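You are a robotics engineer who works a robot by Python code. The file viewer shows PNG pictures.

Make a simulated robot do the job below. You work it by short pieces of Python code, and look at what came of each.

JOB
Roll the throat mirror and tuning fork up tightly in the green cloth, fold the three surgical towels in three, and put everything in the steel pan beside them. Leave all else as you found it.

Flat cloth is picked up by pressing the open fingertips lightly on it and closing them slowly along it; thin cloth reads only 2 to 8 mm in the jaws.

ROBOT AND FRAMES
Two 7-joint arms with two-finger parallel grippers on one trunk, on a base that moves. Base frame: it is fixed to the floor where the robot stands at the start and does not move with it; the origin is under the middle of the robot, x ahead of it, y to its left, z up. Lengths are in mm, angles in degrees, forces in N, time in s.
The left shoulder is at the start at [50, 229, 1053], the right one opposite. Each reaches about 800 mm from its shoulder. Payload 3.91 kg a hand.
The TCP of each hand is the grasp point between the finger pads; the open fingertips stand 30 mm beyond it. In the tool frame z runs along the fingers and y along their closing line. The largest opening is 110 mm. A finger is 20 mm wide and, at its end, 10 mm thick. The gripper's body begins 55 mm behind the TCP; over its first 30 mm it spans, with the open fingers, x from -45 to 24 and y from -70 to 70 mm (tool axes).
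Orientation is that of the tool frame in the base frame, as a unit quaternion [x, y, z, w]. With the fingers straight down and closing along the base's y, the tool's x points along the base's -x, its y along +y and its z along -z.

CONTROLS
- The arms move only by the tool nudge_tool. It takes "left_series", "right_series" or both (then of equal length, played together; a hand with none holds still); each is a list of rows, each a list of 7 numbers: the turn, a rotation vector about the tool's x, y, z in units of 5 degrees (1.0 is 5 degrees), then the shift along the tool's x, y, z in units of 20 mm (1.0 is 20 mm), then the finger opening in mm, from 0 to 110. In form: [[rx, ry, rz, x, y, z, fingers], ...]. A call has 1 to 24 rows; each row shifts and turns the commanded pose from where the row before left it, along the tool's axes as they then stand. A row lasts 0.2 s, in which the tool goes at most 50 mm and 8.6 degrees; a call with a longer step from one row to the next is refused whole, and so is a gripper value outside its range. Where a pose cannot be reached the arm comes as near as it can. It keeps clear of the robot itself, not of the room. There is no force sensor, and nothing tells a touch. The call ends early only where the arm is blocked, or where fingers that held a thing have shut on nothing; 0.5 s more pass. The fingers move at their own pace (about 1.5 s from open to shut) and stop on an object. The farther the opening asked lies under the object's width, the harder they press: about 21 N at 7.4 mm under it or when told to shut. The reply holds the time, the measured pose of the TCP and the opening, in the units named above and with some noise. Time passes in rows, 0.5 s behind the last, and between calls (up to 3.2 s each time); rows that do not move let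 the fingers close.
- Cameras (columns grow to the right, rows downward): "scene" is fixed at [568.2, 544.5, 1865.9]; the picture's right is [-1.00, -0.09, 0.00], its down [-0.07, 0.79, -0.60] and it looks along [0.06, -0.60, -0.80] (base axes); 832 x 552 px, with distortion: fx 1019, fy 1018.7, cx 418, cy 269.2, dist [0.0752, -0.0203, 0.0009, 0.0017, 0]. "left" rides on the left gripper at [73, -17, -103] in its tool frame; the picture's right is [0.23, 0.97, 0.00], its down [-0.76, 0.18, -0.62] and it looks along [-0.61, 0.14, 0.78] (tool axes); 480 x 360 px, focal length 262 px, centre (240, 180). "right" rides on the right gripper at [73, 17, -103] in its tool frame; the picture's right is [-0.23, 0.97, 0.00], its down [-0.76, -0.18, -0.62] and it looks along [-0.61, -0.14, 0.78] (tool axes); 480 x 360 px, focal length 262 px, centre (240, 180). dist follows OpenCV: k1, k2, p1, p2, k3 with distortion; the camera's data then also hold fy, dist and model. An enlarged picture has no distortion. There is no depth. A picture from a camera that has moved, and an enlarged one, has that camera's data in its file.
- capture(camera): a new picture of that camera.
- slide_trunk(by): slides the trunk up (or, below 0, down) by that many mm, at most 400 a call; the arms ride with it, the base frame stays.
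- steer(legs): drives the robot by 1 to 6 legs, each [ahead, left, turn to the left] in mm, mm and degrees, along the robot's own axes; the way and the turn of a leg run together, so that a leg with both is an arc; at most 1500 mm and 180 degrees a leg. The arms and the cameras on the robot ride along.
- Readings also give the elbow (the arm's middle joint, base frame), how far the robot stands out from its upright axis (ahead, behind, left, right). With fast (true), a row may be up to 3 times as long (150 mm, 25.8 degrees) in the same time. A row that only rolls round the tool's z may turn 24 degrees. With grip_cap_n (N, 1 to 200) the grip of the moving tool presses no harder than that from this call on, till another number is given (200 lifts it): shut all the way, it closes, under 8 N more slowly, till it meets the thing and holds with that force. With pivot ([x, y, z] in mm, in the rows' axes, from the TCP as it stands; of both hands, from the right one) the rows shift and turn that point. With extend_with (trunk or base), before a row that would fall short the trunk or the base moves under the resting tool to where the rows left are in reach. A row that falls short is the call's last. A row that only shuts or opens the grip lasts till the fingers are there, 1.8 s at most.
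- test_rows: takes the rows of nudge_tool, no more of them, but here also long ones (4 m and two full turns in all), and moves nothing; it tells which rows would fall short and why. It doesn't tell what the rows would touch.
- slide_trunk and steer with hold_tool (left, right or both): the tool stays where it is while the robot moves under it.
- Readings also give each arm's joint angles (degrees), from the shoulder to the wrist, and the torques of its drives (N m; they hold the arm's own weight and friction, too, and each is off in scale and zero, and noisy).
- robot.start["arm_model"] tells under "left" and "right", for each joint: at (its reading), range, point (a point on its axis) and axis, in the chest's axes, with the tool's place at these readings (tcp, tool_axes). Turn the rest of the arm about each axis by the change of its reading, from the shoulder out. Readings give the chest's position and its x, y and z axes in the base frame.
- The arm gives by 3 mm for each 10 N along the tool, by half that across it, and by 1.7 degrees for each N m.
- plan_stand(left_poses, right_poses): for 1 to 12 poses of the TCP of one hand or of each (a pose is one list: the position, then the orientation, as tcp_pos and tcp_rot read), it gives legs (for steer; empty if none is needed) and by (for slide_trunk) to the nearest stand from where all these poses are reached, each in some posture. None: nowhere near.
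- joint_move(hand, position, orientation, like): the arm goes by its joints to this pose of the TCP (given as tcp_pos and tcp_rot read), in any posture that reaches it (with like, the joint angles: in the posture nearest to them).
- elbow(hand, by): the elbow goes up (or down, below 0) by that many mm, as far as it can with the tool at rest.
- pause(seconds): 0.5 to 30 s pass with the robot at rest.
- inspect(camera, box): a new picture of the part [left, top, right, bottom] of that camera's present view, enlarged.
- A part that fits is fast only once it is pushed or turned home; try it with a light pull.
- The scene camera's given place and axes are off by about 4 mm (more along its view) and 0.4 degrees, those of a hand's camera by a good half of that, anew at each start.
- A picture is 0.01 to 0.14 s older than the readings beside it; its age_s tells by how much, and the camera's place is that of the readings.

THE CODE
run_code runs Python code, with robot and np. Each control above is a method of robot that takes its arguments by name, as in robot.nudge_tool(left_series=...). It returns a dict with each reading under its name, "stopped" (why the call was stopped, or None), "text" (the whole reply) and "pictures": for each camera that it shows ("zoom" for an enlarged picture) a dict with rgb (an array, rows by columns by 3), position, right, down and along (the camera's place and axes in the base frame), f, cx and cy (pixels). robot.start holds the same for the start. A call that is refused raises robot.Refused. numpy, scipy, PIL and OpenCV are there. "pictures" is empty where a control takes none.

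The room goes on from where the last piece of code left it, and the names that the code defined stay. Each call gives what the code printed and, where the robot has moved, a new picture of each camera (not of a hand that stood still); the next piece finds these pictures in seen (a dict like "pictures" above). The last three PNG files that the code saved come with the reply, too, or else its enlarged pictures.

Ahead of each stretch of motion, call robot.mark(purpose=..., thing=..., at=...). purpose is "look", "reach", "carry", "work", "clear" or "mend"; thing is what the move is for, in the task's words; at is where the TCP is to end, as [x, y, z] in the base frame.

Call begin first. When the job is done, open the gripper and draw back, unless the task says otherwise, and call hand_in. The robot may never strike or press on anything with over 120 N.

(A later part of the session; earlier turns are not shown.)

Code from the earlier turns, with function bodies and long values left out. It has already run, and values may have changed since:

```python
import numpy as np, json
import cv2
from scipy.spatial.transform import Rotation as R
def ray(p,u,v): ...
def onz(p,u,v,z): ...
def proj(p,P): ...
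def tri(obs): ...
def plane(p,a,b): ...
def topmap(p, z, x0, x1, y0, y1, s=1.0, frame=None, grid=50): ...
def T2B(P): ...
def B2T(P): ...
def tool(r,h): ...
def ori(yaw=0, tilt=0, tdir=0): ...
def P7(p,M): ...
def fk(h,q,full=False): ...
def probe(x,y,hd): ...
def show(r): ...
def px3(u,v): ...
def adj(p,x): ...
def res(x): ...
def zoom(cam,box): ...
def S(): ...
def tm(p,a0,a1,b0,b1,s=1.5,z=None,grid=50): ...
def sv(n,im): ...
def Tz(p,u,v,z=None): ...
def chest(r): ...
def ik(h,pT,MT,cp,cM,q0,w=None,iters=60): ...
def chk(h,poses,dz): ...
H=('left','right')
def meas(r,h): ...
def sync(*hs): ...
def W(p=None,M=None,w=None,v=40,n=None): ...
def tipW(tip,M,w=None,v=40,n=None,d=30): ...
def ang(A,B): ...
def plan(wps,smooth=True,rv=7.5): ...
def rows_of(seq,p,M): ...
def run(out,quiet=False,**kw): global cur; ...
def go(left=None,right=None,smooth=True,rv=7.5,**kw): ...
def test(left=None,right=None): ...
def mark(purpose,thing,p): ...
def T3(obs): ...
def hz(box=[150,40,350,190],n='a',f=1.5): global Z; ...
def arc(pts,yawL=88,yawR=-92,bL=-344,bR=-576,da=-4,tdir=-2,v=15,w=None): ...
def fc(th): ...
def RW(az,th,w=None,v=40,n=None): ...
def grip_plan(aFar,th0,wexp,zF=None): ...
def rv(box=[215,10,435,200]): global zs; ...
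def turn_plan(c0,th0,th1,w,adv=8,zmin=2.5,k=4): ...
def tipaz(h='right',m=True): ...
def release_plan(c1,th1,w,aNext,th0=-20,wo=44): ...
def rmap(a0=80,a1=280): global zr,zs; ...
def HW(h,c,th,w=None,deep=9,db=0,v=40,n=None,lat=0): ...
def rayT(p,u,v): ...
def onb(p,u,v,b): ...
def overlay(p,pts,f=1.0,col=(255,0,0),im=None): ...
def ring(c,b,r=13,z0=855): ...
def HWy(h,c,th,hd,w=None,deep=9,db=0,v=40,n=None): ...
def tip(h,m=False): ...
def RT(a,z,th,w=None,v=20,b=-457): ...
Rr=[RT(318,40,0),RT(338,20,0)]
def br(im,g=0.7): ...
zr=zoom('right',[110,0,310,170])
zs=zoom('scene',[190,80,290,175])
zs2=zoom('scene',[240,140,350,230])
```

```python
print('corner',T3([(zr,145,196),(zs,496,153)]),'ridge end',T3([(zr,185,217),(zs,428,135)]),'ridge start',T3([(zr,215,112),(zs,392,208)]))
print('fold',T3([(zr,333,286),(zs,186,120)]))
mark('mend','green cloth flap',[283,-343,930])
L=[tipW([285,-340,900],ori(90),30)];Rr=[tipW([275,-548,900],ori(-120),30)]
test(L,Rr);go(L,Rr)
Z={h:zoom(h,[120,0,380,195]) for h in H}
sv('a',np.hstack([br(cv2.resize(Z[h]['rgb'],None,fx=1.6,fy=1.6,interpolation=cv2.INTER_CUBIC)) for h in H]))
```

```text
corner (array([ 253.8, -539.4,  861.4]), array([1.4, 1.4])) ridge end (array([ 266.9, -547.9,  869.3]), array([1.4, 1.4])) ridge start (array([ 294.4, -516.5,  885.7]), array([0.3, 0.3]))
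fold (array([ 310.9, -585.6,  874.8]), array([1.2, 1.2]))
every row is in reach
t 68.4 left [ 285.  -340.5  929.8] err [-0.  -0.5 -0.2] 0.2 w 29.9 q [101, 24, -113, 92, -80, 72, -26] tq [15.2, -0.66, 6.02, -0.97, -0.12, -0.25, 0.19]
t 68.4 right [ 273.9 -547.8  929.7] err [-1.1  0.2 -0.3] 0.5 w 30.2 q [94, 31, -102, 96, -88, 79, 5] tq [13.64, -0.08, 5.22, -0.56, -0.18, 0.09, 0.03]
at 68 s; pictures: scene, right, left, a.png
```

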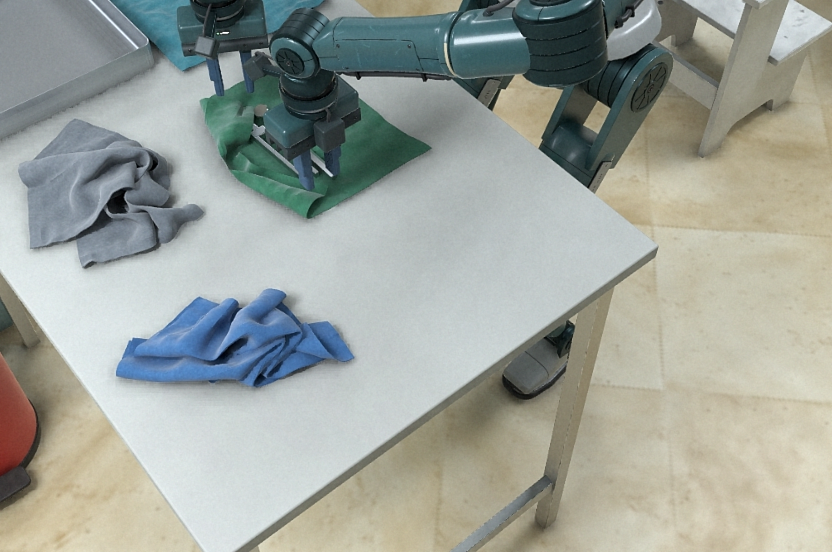

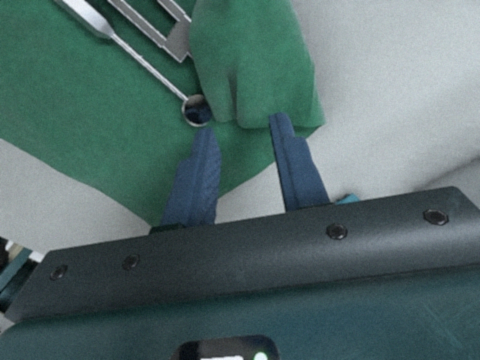

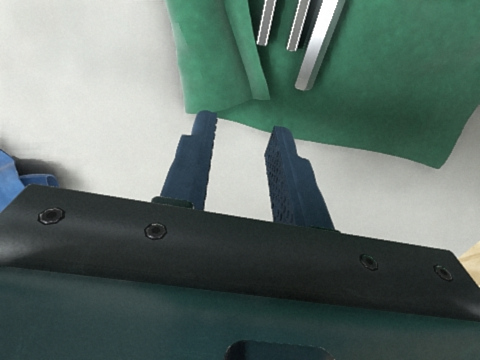

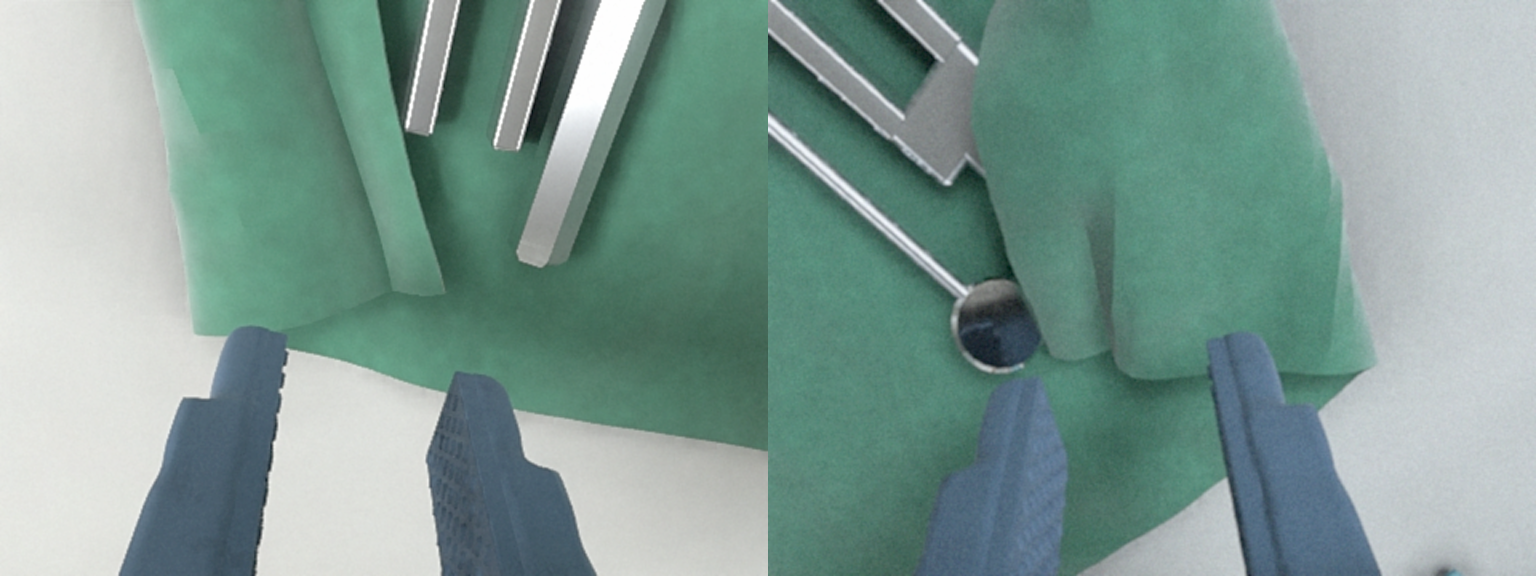

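```python
f=1.6
print('L corner',T3([(Z['left'],444/f,293/f),(zs2,619,281)]),'crease',T3([(Z['left'],392/f,291/f),(zs2,598,342)]))
print('tine end',T3([(Z['left'],419/f,133/f),(zs2,486,239)]),'mirror end',T3([(Z['left'],532/f,262/f),(zs2,648,219)]))
print('R ridge end',T3([(Z['right'],(1122-768)/f,370/f),(zr,187,222)]),'R corner',T3([(Z['right'],(1052-768)/f,355/f),(zr,146,197)]),'yoke',T3([(Z['right'],(948-768)/f,184/f),(zr,120,54)]))
```

```text
L corner (array([ 264.6, -351.4,  859.9]), array([2.2, 2.2])) crease (array([ 275.1, -346.2,  852.1]), array([2.3, 2.3]))
tine end (array([ 278.9, -381.7,  858.4]), array([2.5, 2.5])) mirror end (array([ 247.6, -362.6,  858.9]), array([1.6, 1.6]))
R ridge end (array([ 281.1, -536.9,  908.5]), array([0.3, 0.3])) R corner (array([ 247.6, -545.8,  840.4]), array([0.1, 0.1])) yoke (array([ 244.6, -501.5,  787.4]), array([0.3, 0.3]))
at 68 s; pictures: none, as the robot has not moved
```

```python
print(Tz(Z['left'],444/f,293/f,867).round(1),Tz(Z['left'],392/f,291/f,859).round(1),Tz(Z['left'],532/f,262/f,867).round(1),Tz(Z['left'],419/f,133/f,864).round(1))
mark('mend','green cloth flap',[276,-358,886])
L=[tipW([276,-358,868],ori(90),24,v=20),tipW([276,-358,856.5],ori(90),v=8)];Rr=[tipW([275,-537,878],ori(-120),30,v=20),tipW([275,-537,868.3],ori(-120),v=8)]
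test(L,Rr)
```

```text
[ 268.2 -354.6  867. ] [ 278.3 -349.6  859. ] [ 251.7 -365.4  867. ] [ 281.9 -383.6  864. ]
every row is in reach
at 68 s; pictures: scene
```

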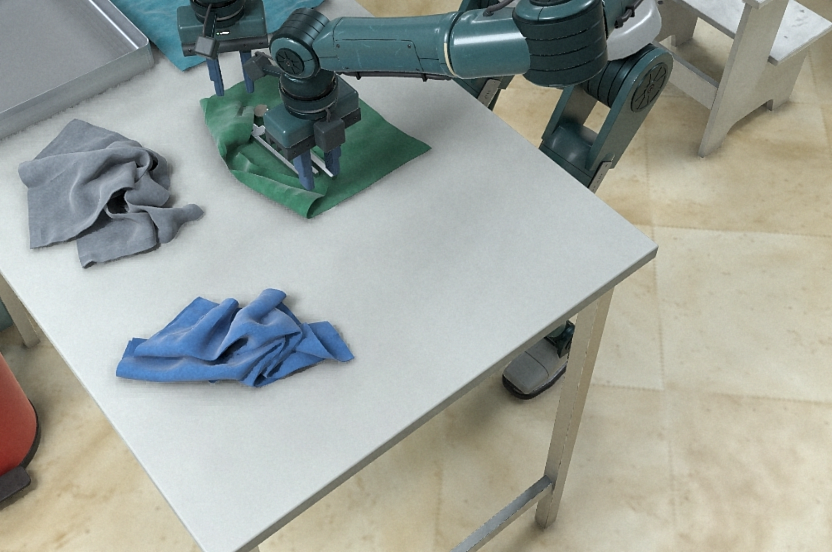

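```python
L=[tipW([280.5,-359,870],ori(90),24,v=20),tipW([280.5,-359,856.5],ori(90),v=8)];Rr=[tipW([275,-537,878],ori(-120),30,v=20),tipW([275,-537,868.3],ori(-120),v=8)]
go(L,Rr)
go([W(w=0),W(n=1)],[W(w=0),W(n=1)])
L=[tipW([288,-356,885],ori(90),v=15),tipW([312,-350,912],ori(90),v=20)];Rr=[tipW([282,-541,893],ori(-116),v=15),tipW([310,-556,915],ori(-106),v=20)]
mark('mend','green cloth flap',L[-1]['p'])
go(L,Rr)
sv('a',zoom('scene',[150,30,440,260])['rgb'])
```

```text
t 69.5 left [ 280.7 -359.1  886.8] err [ 0.2 -0.1  0.3] 0.2 w 23.9 q [96, 21, -115, 89, -83, 68, -24] tq [14.54, -0.51, 5.84, -0.91, -0.11, -0.23, 0.15]
t 69.5 right [ 275.  -536.8  897.4] err [-0.   0.2 -0.9] 0.5 w 30.2 q [90, 29, -104, 94, -91, 76, 6] tq [13.62, -0.4, 5.06, 0.15, -0.2, 0.1, 0.07]
t 71.4 left [ 280.5 -359.   886.8] err [0.  0.  0.3] 0.2 w 2.0 q [96, 21, -115, 89, -83, 68, -24] tq [14.63, -0.73, 5.73, -1.02, -0.05, -0.15, 0.12]
t 71.4 right [ 274.7 -536.6  897.7] err [-0.3  0.4 -0.6] 0.4 w 2.3 q [90, 29, -104, 94, -91, 76, 6] tq [13.53, 0.1, 5.13, 0.08, -0.26, 0.06, 0.09]
t 72.7 left [ 311.9 -350.5  942.4] err [-0.1 -0.5  0.4] 0.2 w 2.0 q [101, 21, -112, 83, -77, 74, -31] tq [15.53, -0.17, 6.28, -1.22, -0.12, -0.07, 0.15]
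t 72.7 right [ 309.6 -556.3  945.6] err [-0.4 -0.3  0.6] 0.3 w 2.3 q [95, 29, -102, 87, -86, 81, -17] tq [13.47, 0.1, 5.18, -0.21, -0.31, 0.0, 0.12]
at 73 s; pictures: scene, right, left, a.png
```

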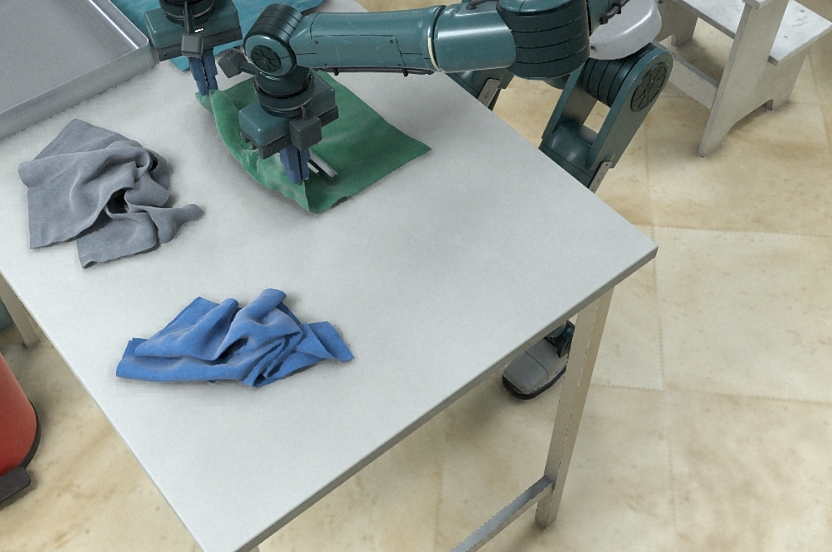

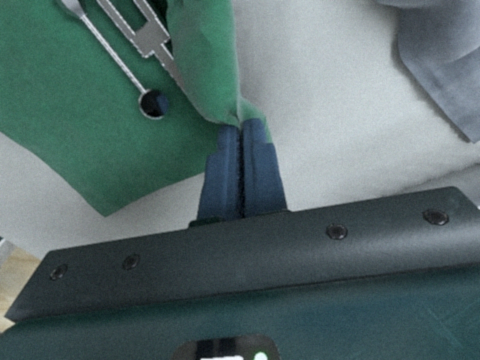

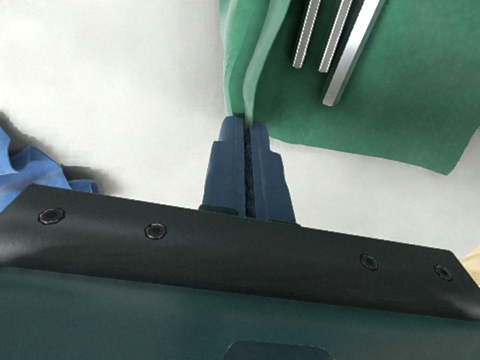

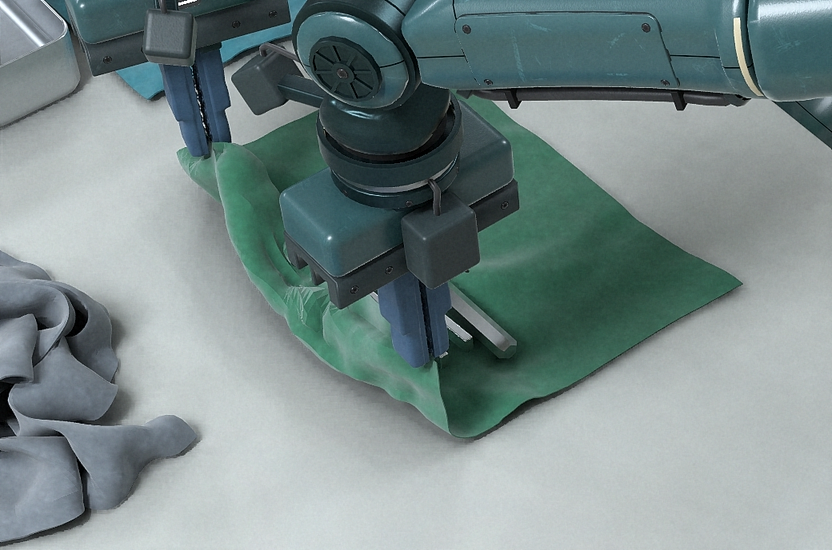

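```python
L=[tipW([350,-340,900],ori(90),v=20),tipW([376,-335,862],ori(90),v=16)];Rr=[tipW([346,-572,902],ori(-98),v=20),tipW([370,-580,865],ori(-92),v=16)]
mark('mend','green cloth flap',L[-1]['p'])
test(L,Rr);go(L,Rr)
sv('a',zoom('scene',[150,30,440,260])['rgb']);hz([100,0,400,225],'b')
```

```text
every row is in reach
t 74.4 left [ 375.8 -336.8  892.2] err [-0.2 -1.8  0.2] 0.2 w 2.0 q [92, 14, -112, 62, -78, 73, -45] tq [17.12, 1.24, 4.16, -1.86, -0.62, 0.21, 0.15]
t 74.4 right [ 369.  -578.3  894.3] err [-1.   1.7 -0.7] 0.3 w 2.3 q [88, 24, -102, 68, -87, 77, -44] tq [15.55, 1.62, 3.83, -1.1, -0.67, 0.41, 0.07]
at 74 s; pictures: scene, right, left, a.png, b.png
```

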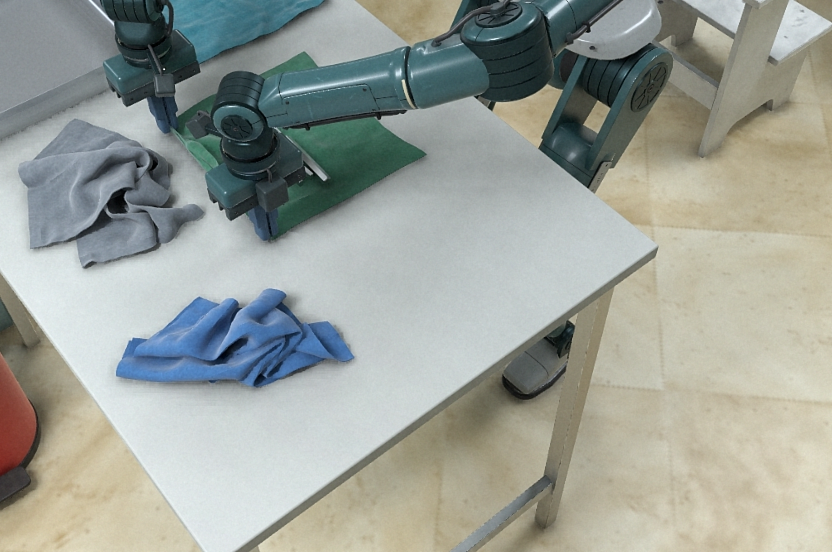

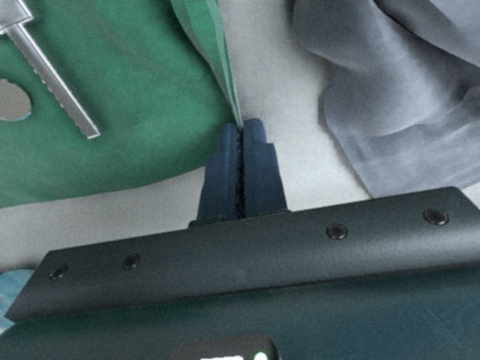

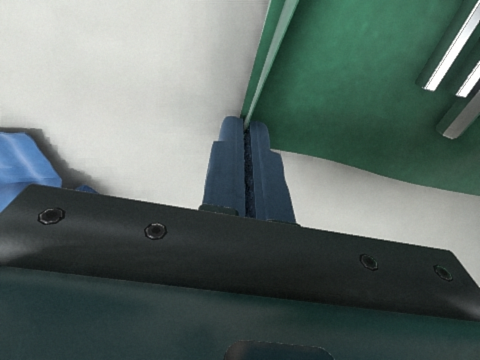

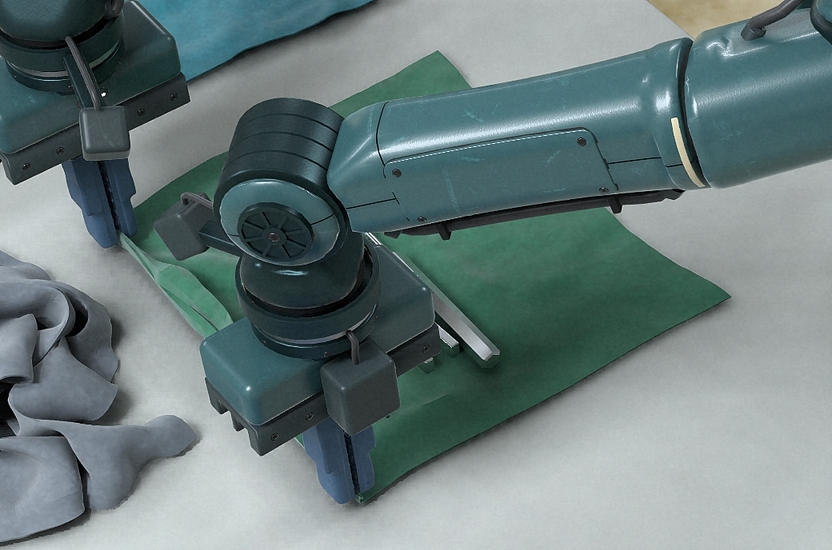

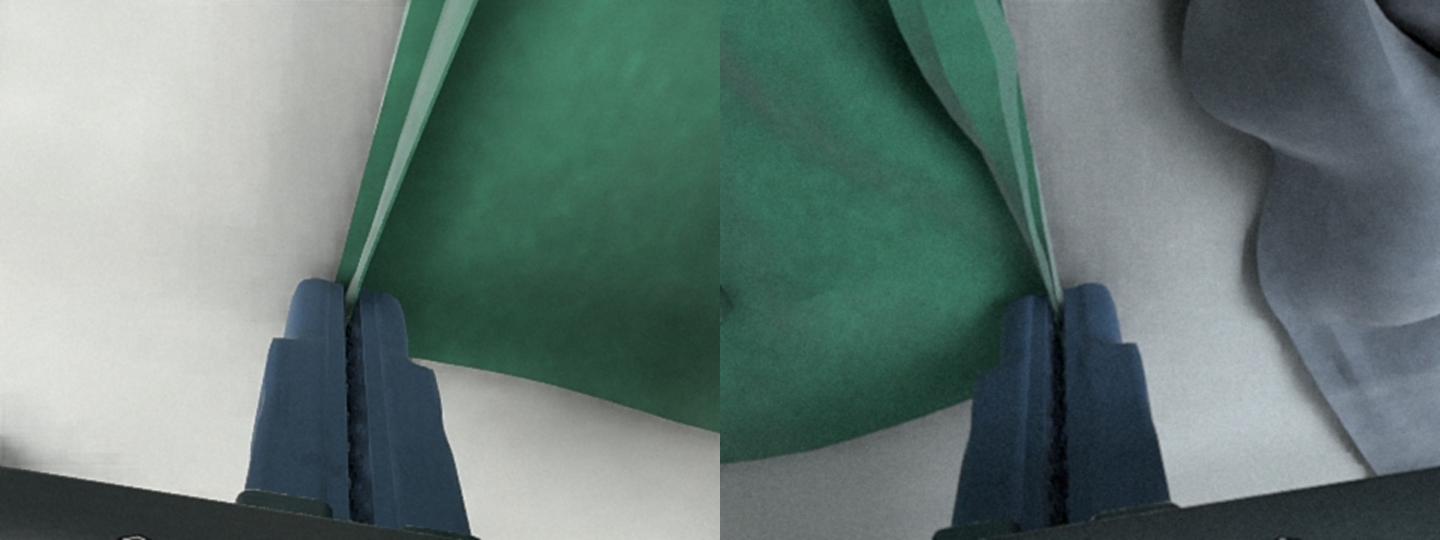

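```python
mark('mend','green cloth flap',[390,-345,915])
go([tipW([378,-339,859],ori(90),v=5)],[tipW([372,-576,862],ori(-92),v=5)],quiet=True)
go([W(w=16)],[W(w=16)],quiet=True)
L=[tipW([388,-339,864],ori(90),v=10),tipW([380,-340,895],ori(90),32),tipW([300,-345,905],ori(90))]
Rr=[tipW([382,-576,867],ori(-92),v=10),tipW([376,-580,898],ori(-92),40),tipW([300,-590,915],ori(-90))]
mark('mend','throat mirror and tuning fork',L[-1]['p'])
go(L,Rr)
zs=zoom('scene',[130,30,440,270]);sv('a',zs['rgb'])
PP={h:robot.capture(camera=h)['pictures'][h] for h in H}
sv('b',np.hstack([tm(zs,200,430,-640,-290,2,grid=20),tm(PP['left'],200,430,-440,-290,2,grid=20,z=862),tm(PP['right'],200,430,-640,-460,2,grid=20,z=862)]))
```

```text
t 77.6 left [ 300.2 -344.8  935.1] err [0.2 0.2 0.1] 0.2 w 32.0 q [101, 22, -112, 87, -79, 73, -29] tq [14.77, -1.22, 6.33, -1.57, 0.09, -0.05, 0.09]
t 77.6 right [ 299.4 -590.2  944.5] err [-0.6 -0.2 -0.5] 0.6 w 40.3 q [94, 36, -101, 92, -87, 81, -34] tq [12.88, -0.8, 5.3, -0.75, -0.09, 0.17, 0.05]
at 78 s; pictures: scene, right, left, a.png, b.png
```

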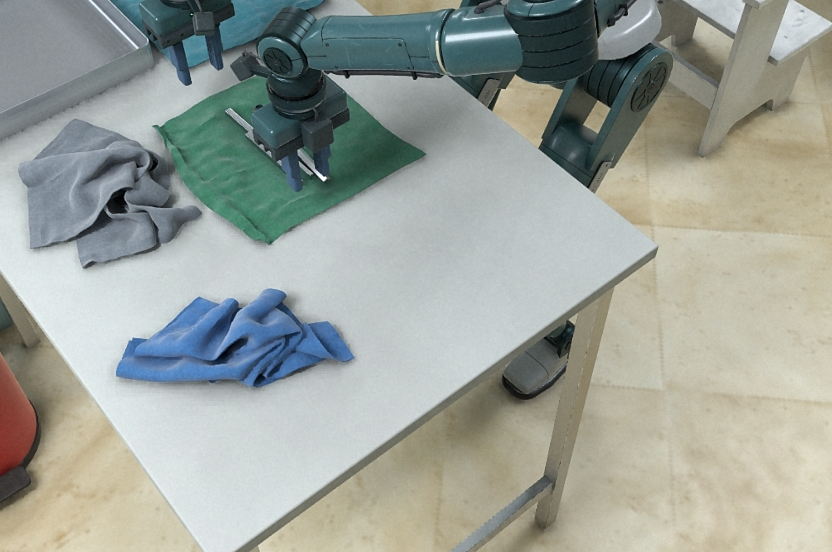

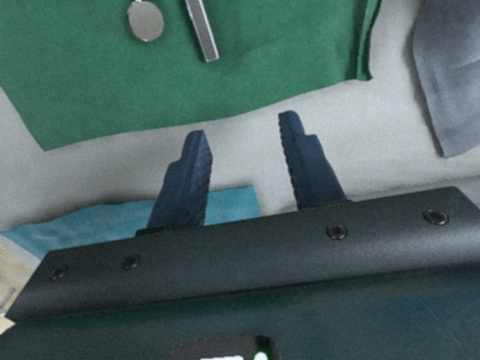

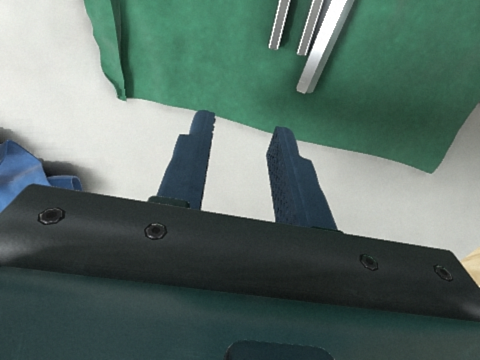

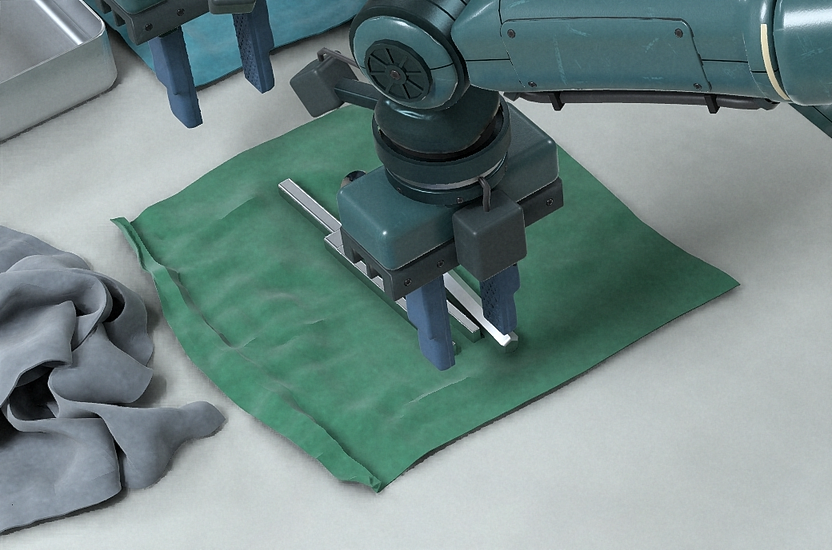

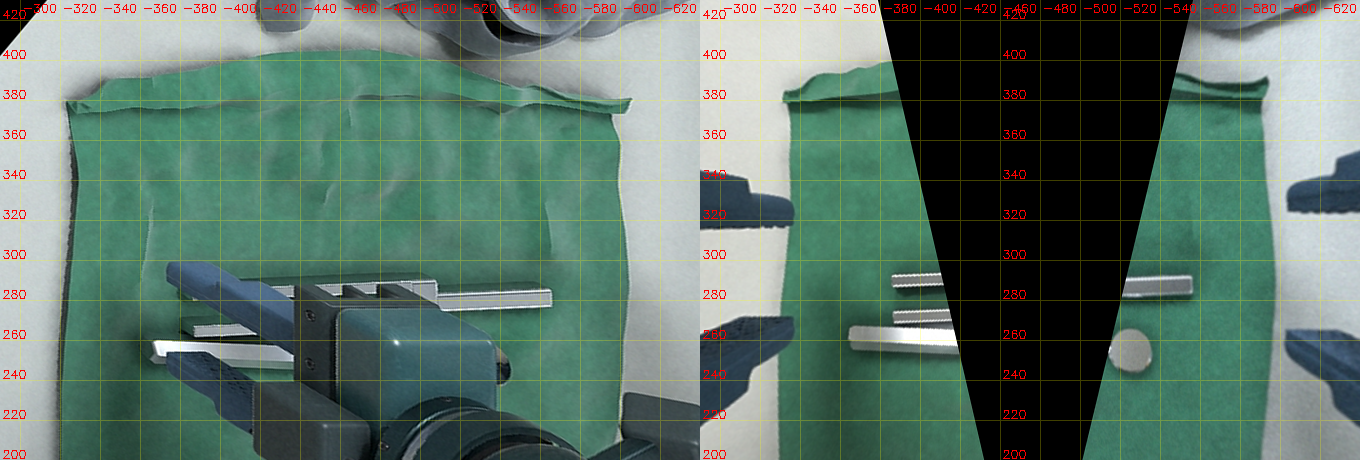

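```python
MF=ori(-89,10,91)
mark('mend','tuning fork',[285,-487,912])
L=[tipW([265,-255,915],ori(90),30)];Rr=[tipW([285,-482,885],MF,31)]
test(L,Rr);go(L,Rr)
zr=zoom('right',[120,0,360,200]);sv('a',tm(zr,230,330,-560,-420,6,grid=10,z=864))
```

```text
every row is in reach
t 78.8 left [ 265.4 -254.8  945.2] err [0.4 0.2 0.2] 0.2 w 29.0 q [105, 40, -115, 102, -82, 73, -31] tq [12.94, -2.09, 6.06, -1.29, 0.06, -0.04, 0.14]
t 78.8 right [ 284.8 -487.   914.3] err [-0.3  0.2 -0.2] 0.4 w 31.3 q [89, 26, -99, 90, -87, 71, -27] tq [13.24, 0.15, 5.51, 0.66, -0.11, -0.13, 0.02]
at 79 s; pictures: scene, right, left, a.png
```

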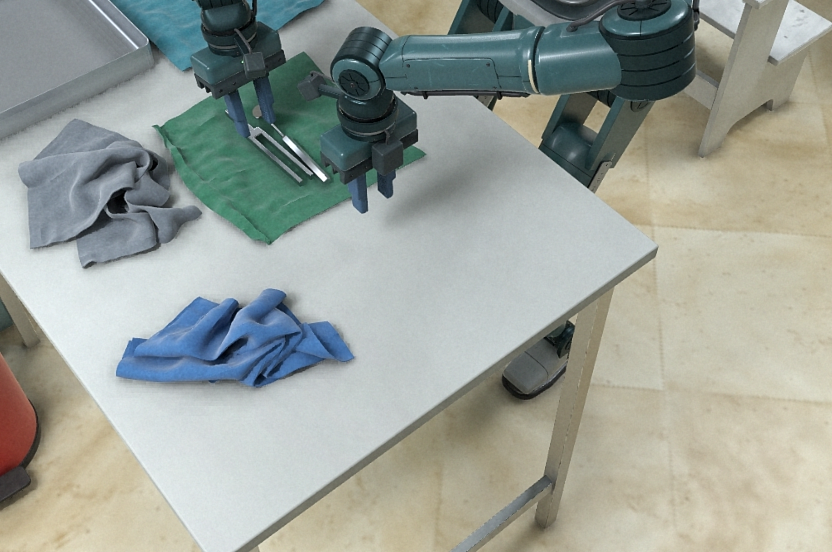

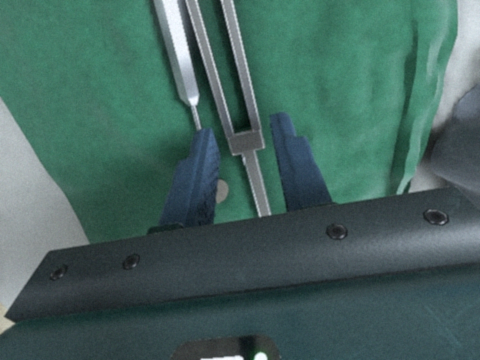

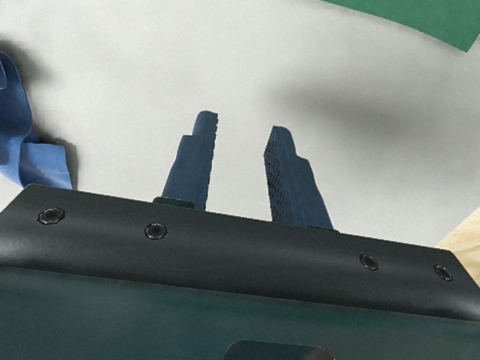

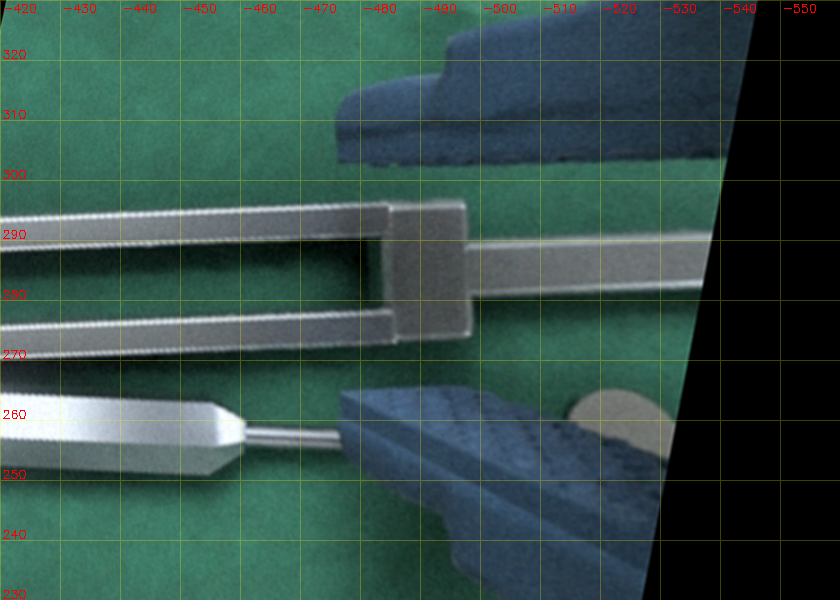

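```python
MF=ori(-88,10,92)
mark('mend','tuning fork',[285.5,-483,889])
go(right=[tipW([285.8,-478,870],MF,30,v=15),tipW([285.8,-478,859.5],MF,v=7)])
go(right=[W(w=0),W(n=1)],grip_cap_n=18)
Rr=[tipW([286,-481,890],MF,v=18),tipW([280,-600,920],MF),tipW([270,-665,925],MF)]
L=[tipW([265,-258,915],ori(90),32),tipW([260,-370,900],ori(88)),tipW([258,-428,882],ori(88),v=25)]
mark('mend','throat mirror',L[-1]['p'])
test(L,Rr);go(L,Rr)
zl=zoom('left',[140,0,380,200]);sv('a',tm(zl,230,300,-500,-350,6,grid=10,z=862))
```

```text
t 80.0 right [ 285.5 -483.   888.4] err [-0.5  0.2 -0.6] 0.6 w 31.3 q [86, 24, -100, 89, -89, 69, -28] tq [13.66, -0.09, 5.18, 0.19, -0.2, -0.12, 0.08]
t 81.0 right [ 285.5 -483.2  888.4] err [-0.5  0.  -0.6] 0.6 w 23.7 q [86, 24, -100, 89, -89, 69, -28] tq [13.81, 0.0, 5.31, 0.24, -0.11, -0.1, 0.08]
every row is in reach
t 83.3 left [ 258.2 -428.4  911.5] err [ 0.2 -0.4 -0.5] 0.3 w 32.0 q [98, 11, -112, 88, -81, 70, -18] tq [14.7, -0.52, 6.36, -1.2, 0.02, -0.1, 0.07]
t 83.3 right [ 269.  -670.6  953.7] err [-1.2 -0.4 -0.8] 0.4 w 23.7 q [93, 55, -98, 101, -82, 77, -47] tq [11.54, -0.77, 5.47, -0.48, -0.12, 0.04, 0.13]
at 83 s; pictures: scene, right, left, a.png
```

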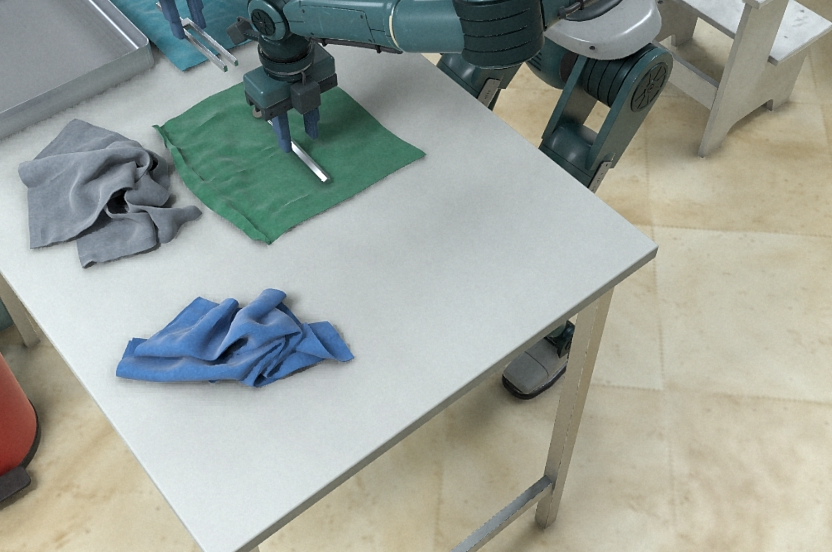

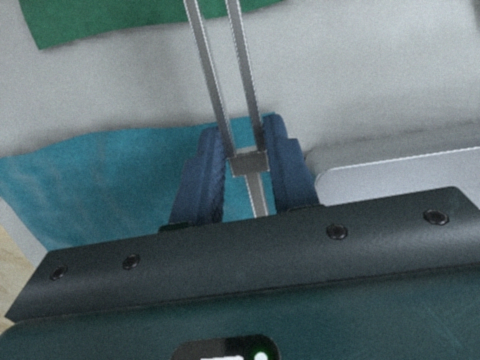

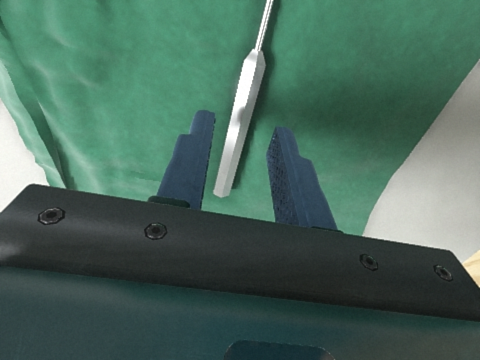

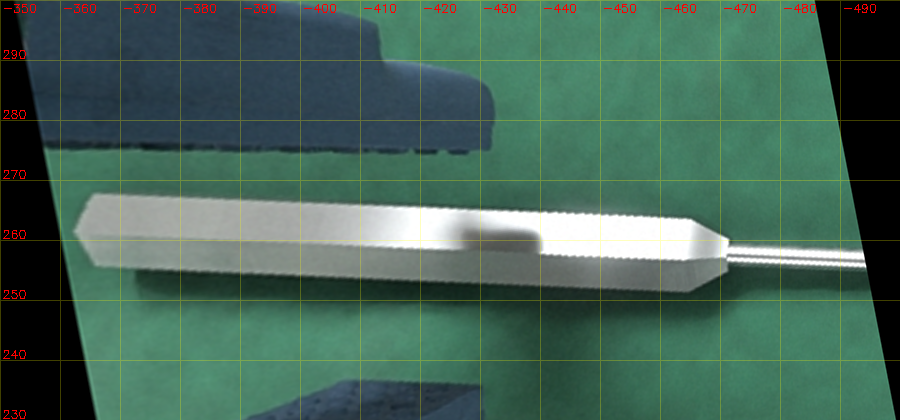

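```python
mark('mend','throat mirror',[318,-435,886])
go([tipW([259,-428,865],ori(87.7),28,v=15),tipW([259,-428,855.3],ori(87.7),v=7)])
go([W(w=0),W(n=1)],grip_cap_n=15)
go([tipW([264,-429,874],ori(88),v=15),tipW([310,-434,876],ori(89),v=25),tipW([318,-435,856],ori(89),v=12)])
go([W(w=26)],quiet=True)
MF2=ori(-91,10,89)
MF2=R.from_rotvec(np.array([np.sin(np.radians(-1)),-np.cos(np.radians(-1)),0])*np.radians(-15)).as_matrix()@MF2
L=[tipW([317,-433,890],ori(89),v=18),tipW([320,-330,915],ori(89),26),tipW([325,-270,915],ori(89))]
Rr=[tipW([272,-665,925],MF),tipW([300,-560,910],MF2),tipW([328,-478,888],MF2,v=30)]
mark('mend','tuning fork',Rr[-1]['p'])
print(MF2[:,2]);test(L,Rr);go(L,Rr)
zr=zoom('right',[120,0,360,200]);sv('a',tm(zr,280,380,-560,-400,5,grid=10,z=862))
zs=zoom('scene',[170,90,350,250]);sv('b',zs['rgb']);sv('c',tm(zs,280,420,-620,-310,4,grid=10,z=862))
```

```text
t 84.3 left [ 258.9 -427.7  884.8] err [-0.1  0.3 -0.5] 0.2 w 27.9 q [95, 11, -113, 87, -83, 68, -18] tq [14.88, -0.16, 5.9, -0.65, -0.09, -0.23, 0.17]
t 85.5 left [ 259.  -427.6  884.8] err [ 0.   0.4 -0.5] 0.2 w 13.0 q [95, 11, -113, 87, -83, 68, -18] tq [14.86, -0.64, 5.96, -0.84, -0.03, -0.15, 0.12]
t 87.2 left [ 318.  -434.7  885.3] err [-0.   0.3 -0.7] 0.2 w 13.0 q [92, 5, -111, 69, -80, 71, -29] tq [16.64, -0.22, 5.64, -0.96, -0.1, -0.21, 0.16]
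[-0.2518176   0.17807012 -0.95125124]
every row is in reach
t 89.8 left [ 325.3 -270.3  944.6] err [ 0.3 -0.3 -0.4] 0.4 w 26.0 q [101, 32, -111, 85, -79, 75, -40] tq [15.2, -1.26, 5.95, -1.54, -0.05, -0.05, 0.1]
t 89.8 right [ 335.2 -483.3  916.2] err [-0.3  0.  -0.3] 0.5 w 23.7 q [86, 13, -96, 58, -72, 85, -44] tq [15.93, 0.12, 4.82, 0.1, 0.06, 0.05, 0.08]
at 90 s; pictures: scene, right, left, a.png, b.png, c.png
```

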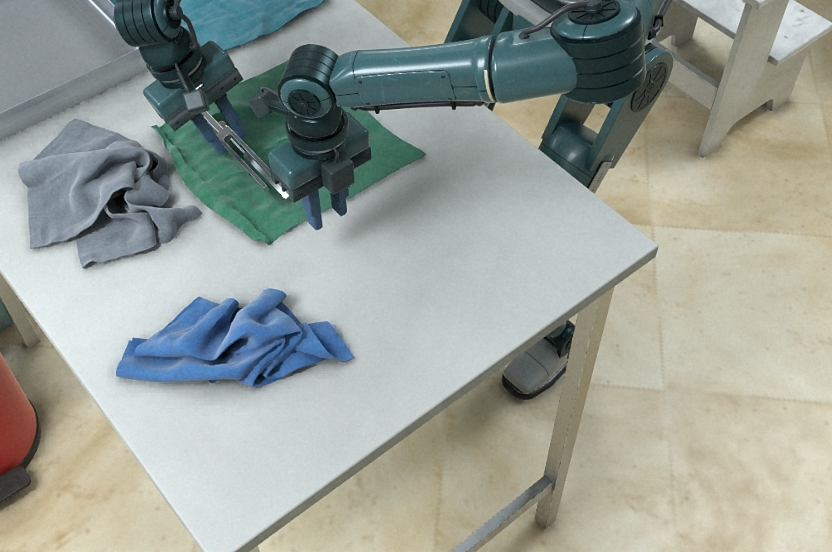

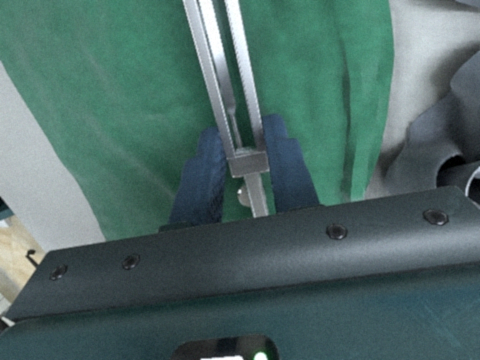

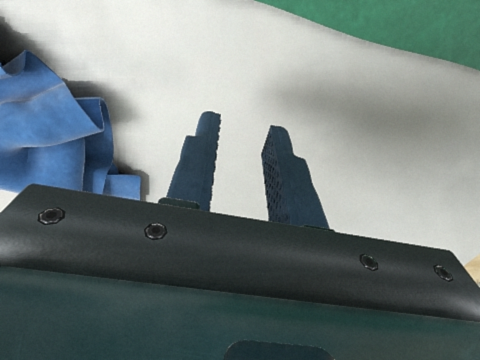

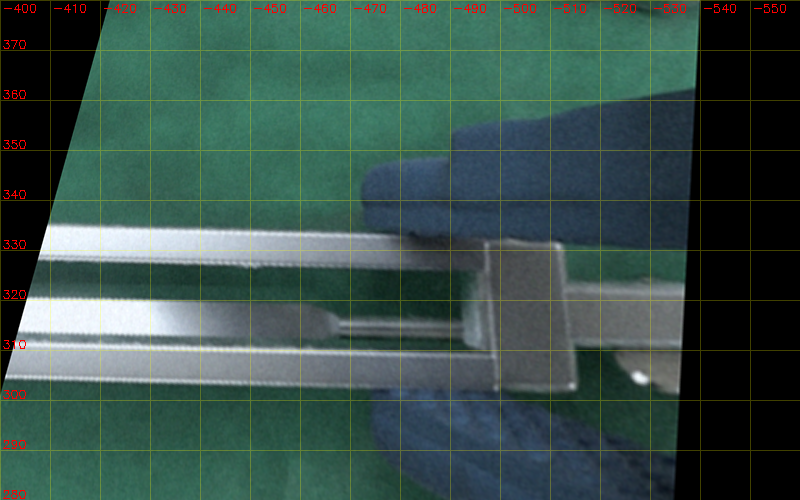

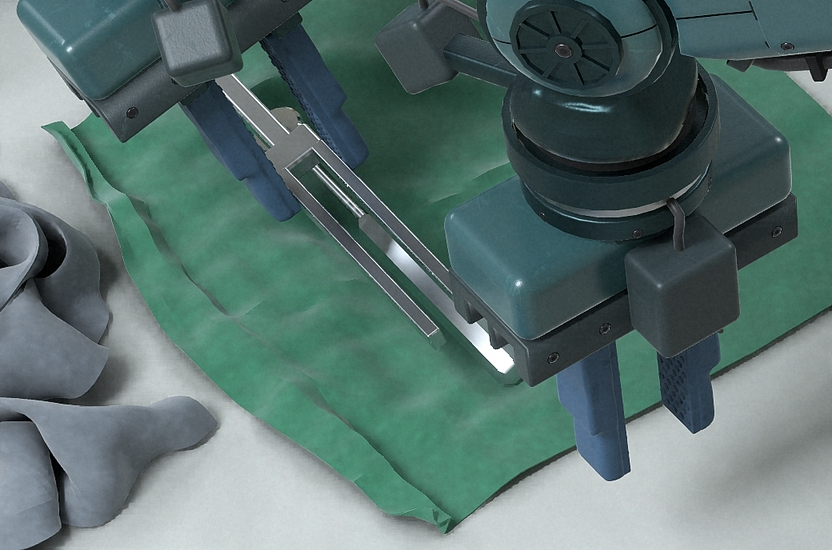

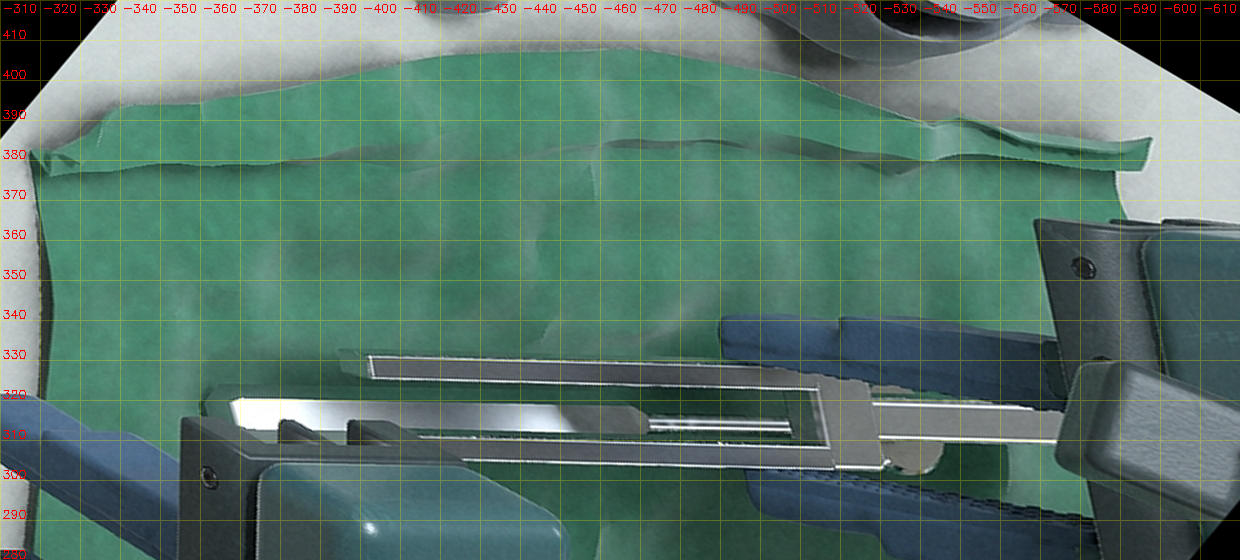

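```python
mark('mend','tuning fork',[330,-477,898])
go(right=[tipW([323,-473,876],MF2,v=10),tipW([322.6,-472,869],MF2,v=4)])
go(right=[W(w=33,n=2)],quiet=True)
Rr=[tipW([326,-476,895],MF2,v=15),tipW([365,-555,905],ori(-91),28),tipW([378,-574,885],ori(-91),v=25)]
L=[tipW([330,-275,915],ori(89),28),tipW([365,-325,905],ori(89)),tipW([380,-346,885],ori(89),v=25)]
mark('reach','green cloth far edge',Rr[-1]['p'])
test(L,Rr);go(L,Rr)
PP={h:robot.capture(camera=h)['pictures'][h] for h in H}
sv('a',np.hstack([tm(PP['left'],290,420,-420,-300,4,grid=10,z=858),tm(PP['right'],290,420,-620,-500,4,grid=10,z=858)]))
hz([100,0,400,225],'b');sv('c',zoom('scene',[150,90,350,260])['rgb'])
```

```text
t 91.0 right [ 330.1 -477.7  897.5] err [-0.  -0.3 -0. ] 0.6 w 23.7 q [84, 13, -97, 59, -73, 83, -44] tq [15.46, -0.31, 4.47, 0.06, 0.14, 0.11, 0.08]
every row is in reach
t 93.6 left [ 379.8 -345.8  915.2] err [-0.2  0.2  0.2] 0.2 w 29.0 q [94, 13, -110, 60, -77, 75, -46] tq [16.8, -0.77, 5.06, -1.2, -0.11, -0.24, 0.18]
t 93.6 right [ 377.8 -574.1  914.8] err [-0.2 -0.1 -0.2] 0.4 w 27.6 q [91, 22, -103, 66, -84, 78, -46] tq [15.66, -0.39, 4.46, -0.44, -0.27, 0.04, 0.12]
at 94 s; pictures: scene, right, left, a.png, b.png, c.png
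```

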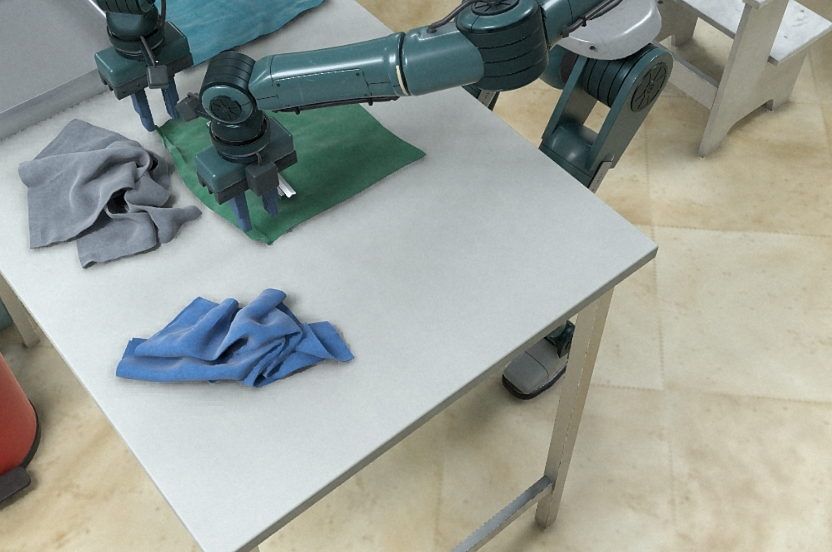

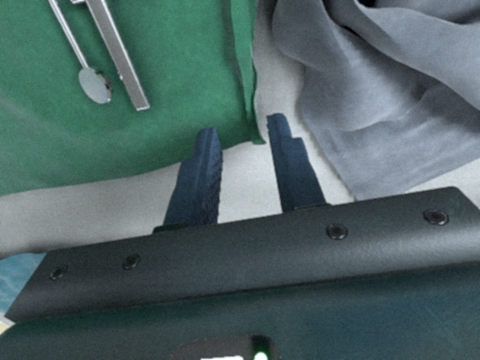

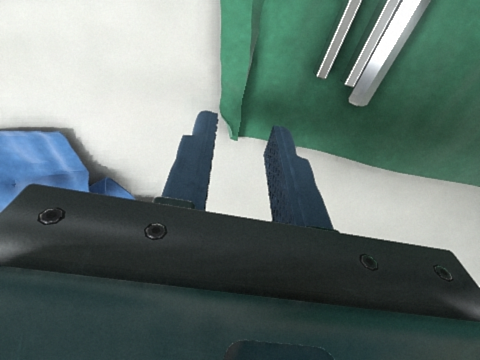

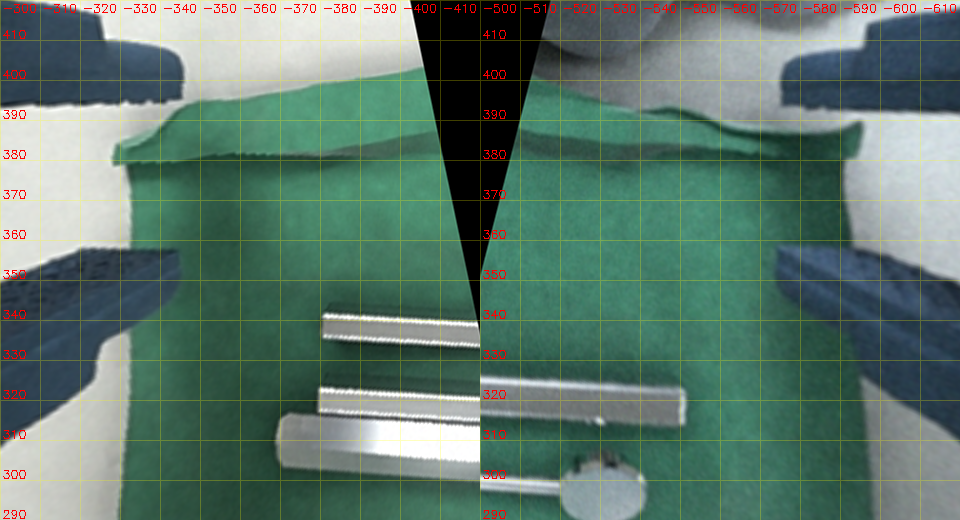

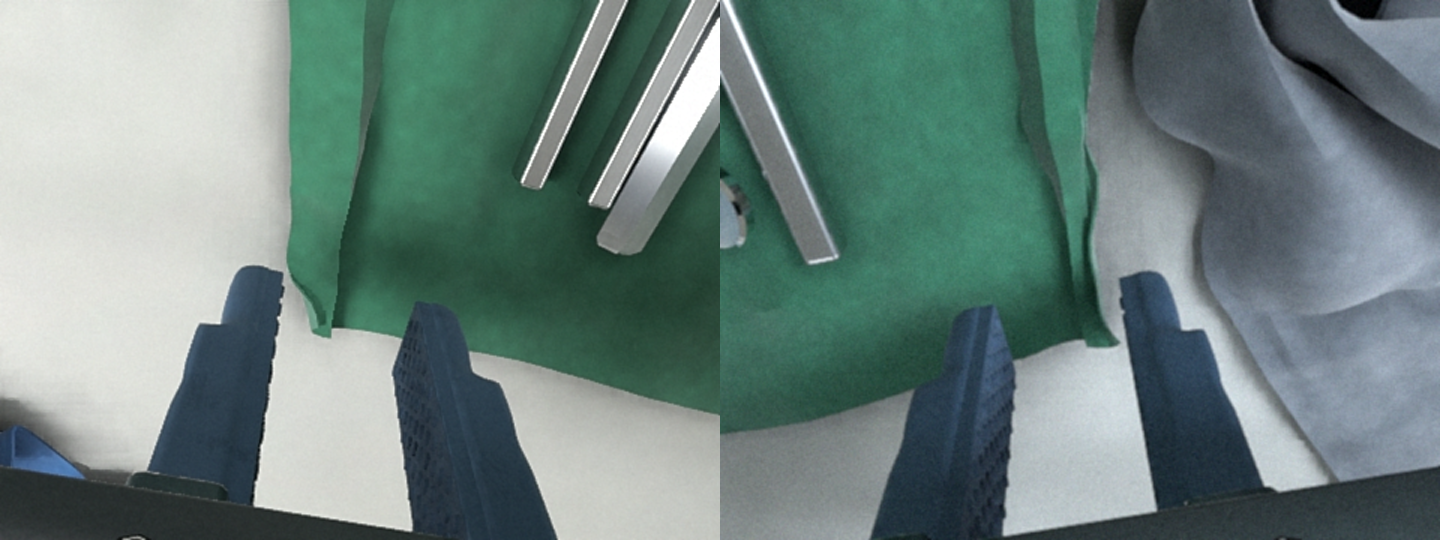

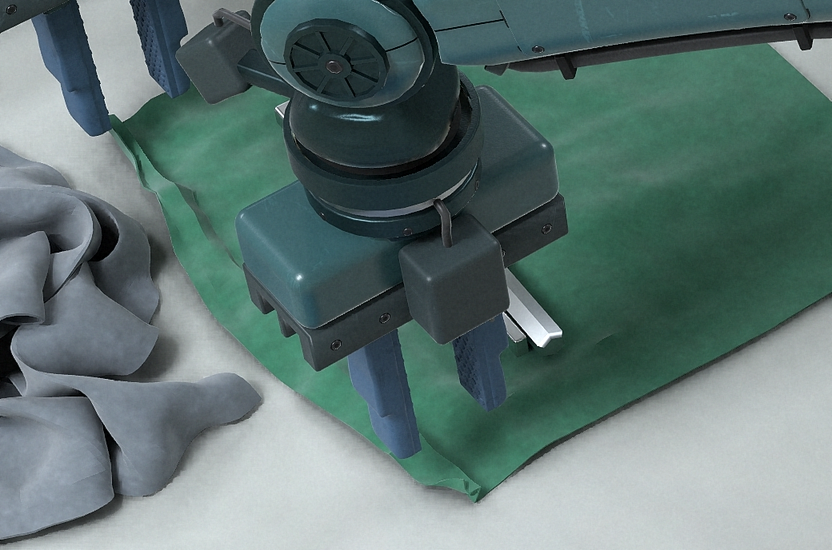

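```python
mark('reach','green cloth far edge',[384,-346,882])
go([tipW([384,-346,864],ori(89),22,v=15),tipW([384,-346,852],ori(89),v=6)],[tipW([382,-574,866],ori(-91),22,v=15),tipW([382,-574,854.3],ori(-91),v=6)],grip_cap_n=200)
go([tipW([382,-346,852],ori(89),0),W(n=2)],[tipW([381,-574,854.3],ori(-91),0),W(n=2)])
def arc2(pts,v=15):
    return [tipW([a,-346+db,853+z],ori(89+dy,t,-1+dy),None,v) for a,ar,z,t,db,dy in pts],[tipW([ar,-574+db,855.5+z],ori(-91+dy,t,-1+dy),None,v) for a,ar,z,t,db,dy in pts]
L,Rr=arc2([(377,376,16,3,0,0),(358,355,34,12,1,0),(333,327,34,24,2,-1),(313,305,24,34,3,-2),(303,294,14,40,3,-2)])
mark('work','green cloth over the instruments',L[-1]['p'])
test(L,Rr);go(L,Rr)
sv('a',zoom('scene',[170,60,390,260])['rgb']);hz([100,0,400,225],'b')
```

```text
t 94.6 left [ 383.7 -346.2  883.5] err [-0.3 -0.2  1.5] 0.3 w 22.0 q [90, 11, -111, 57, -78, 73, -47] tq [15.88, -0.87, 4.54, -1.08, -0.06, -0.18, 0.14]
t 94.6 right [ 381.6 -574.   886.6] err [-0.4 -0.   2.3] 0.5 w 21.4 q [88, 21, -104, 62, -85, 76, -48] tq [13.55, -0.8, 3.59, -0.82, -0.2, -0.03, 0.03]
t 95.6 left [ 382.  -346.1  883.3] err [-0.  -0.1  1.3] 0.4 w 6.5 q [90, 12, -111, 57, -78, 73, -47] tq [15.15, -0.52, 4.18, -1.14, -0.08, -0.2, 0.12]
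t 95.6 right [ 380.6 -573.5  886.6] err [-0.4  0.5  2.3] 0.2 w 5.6 q [88, 21, -104, 63, -85, 76, -47] tq [13.89, 0.95, 3.38, -0.7, -0.38, 0.08, 0.07]
every row is in reach
t 98.5 left [ 283.2 -341.7  889.8] err [-0.5  0.2 -0.2] 0.3 w 2.1 q [99, 26, -126, 116, -142, 64, 20] tq [13.64, -0.37, 5.58, -0.33, -0.48, -0.02, 0.1]
t 98.5 right [ 274.8 -569.6  892.2] err [ 0.   0.3 -0.3] 0.3 w 5.6 q [91, 37, -117, 120, -146, 71, 14] tq [11.2, -0.52, 4.53, 0.67, -0.9, 0.31, 0.14]
at 98 s; pictures: scene, right, left, a.png, b.png
```

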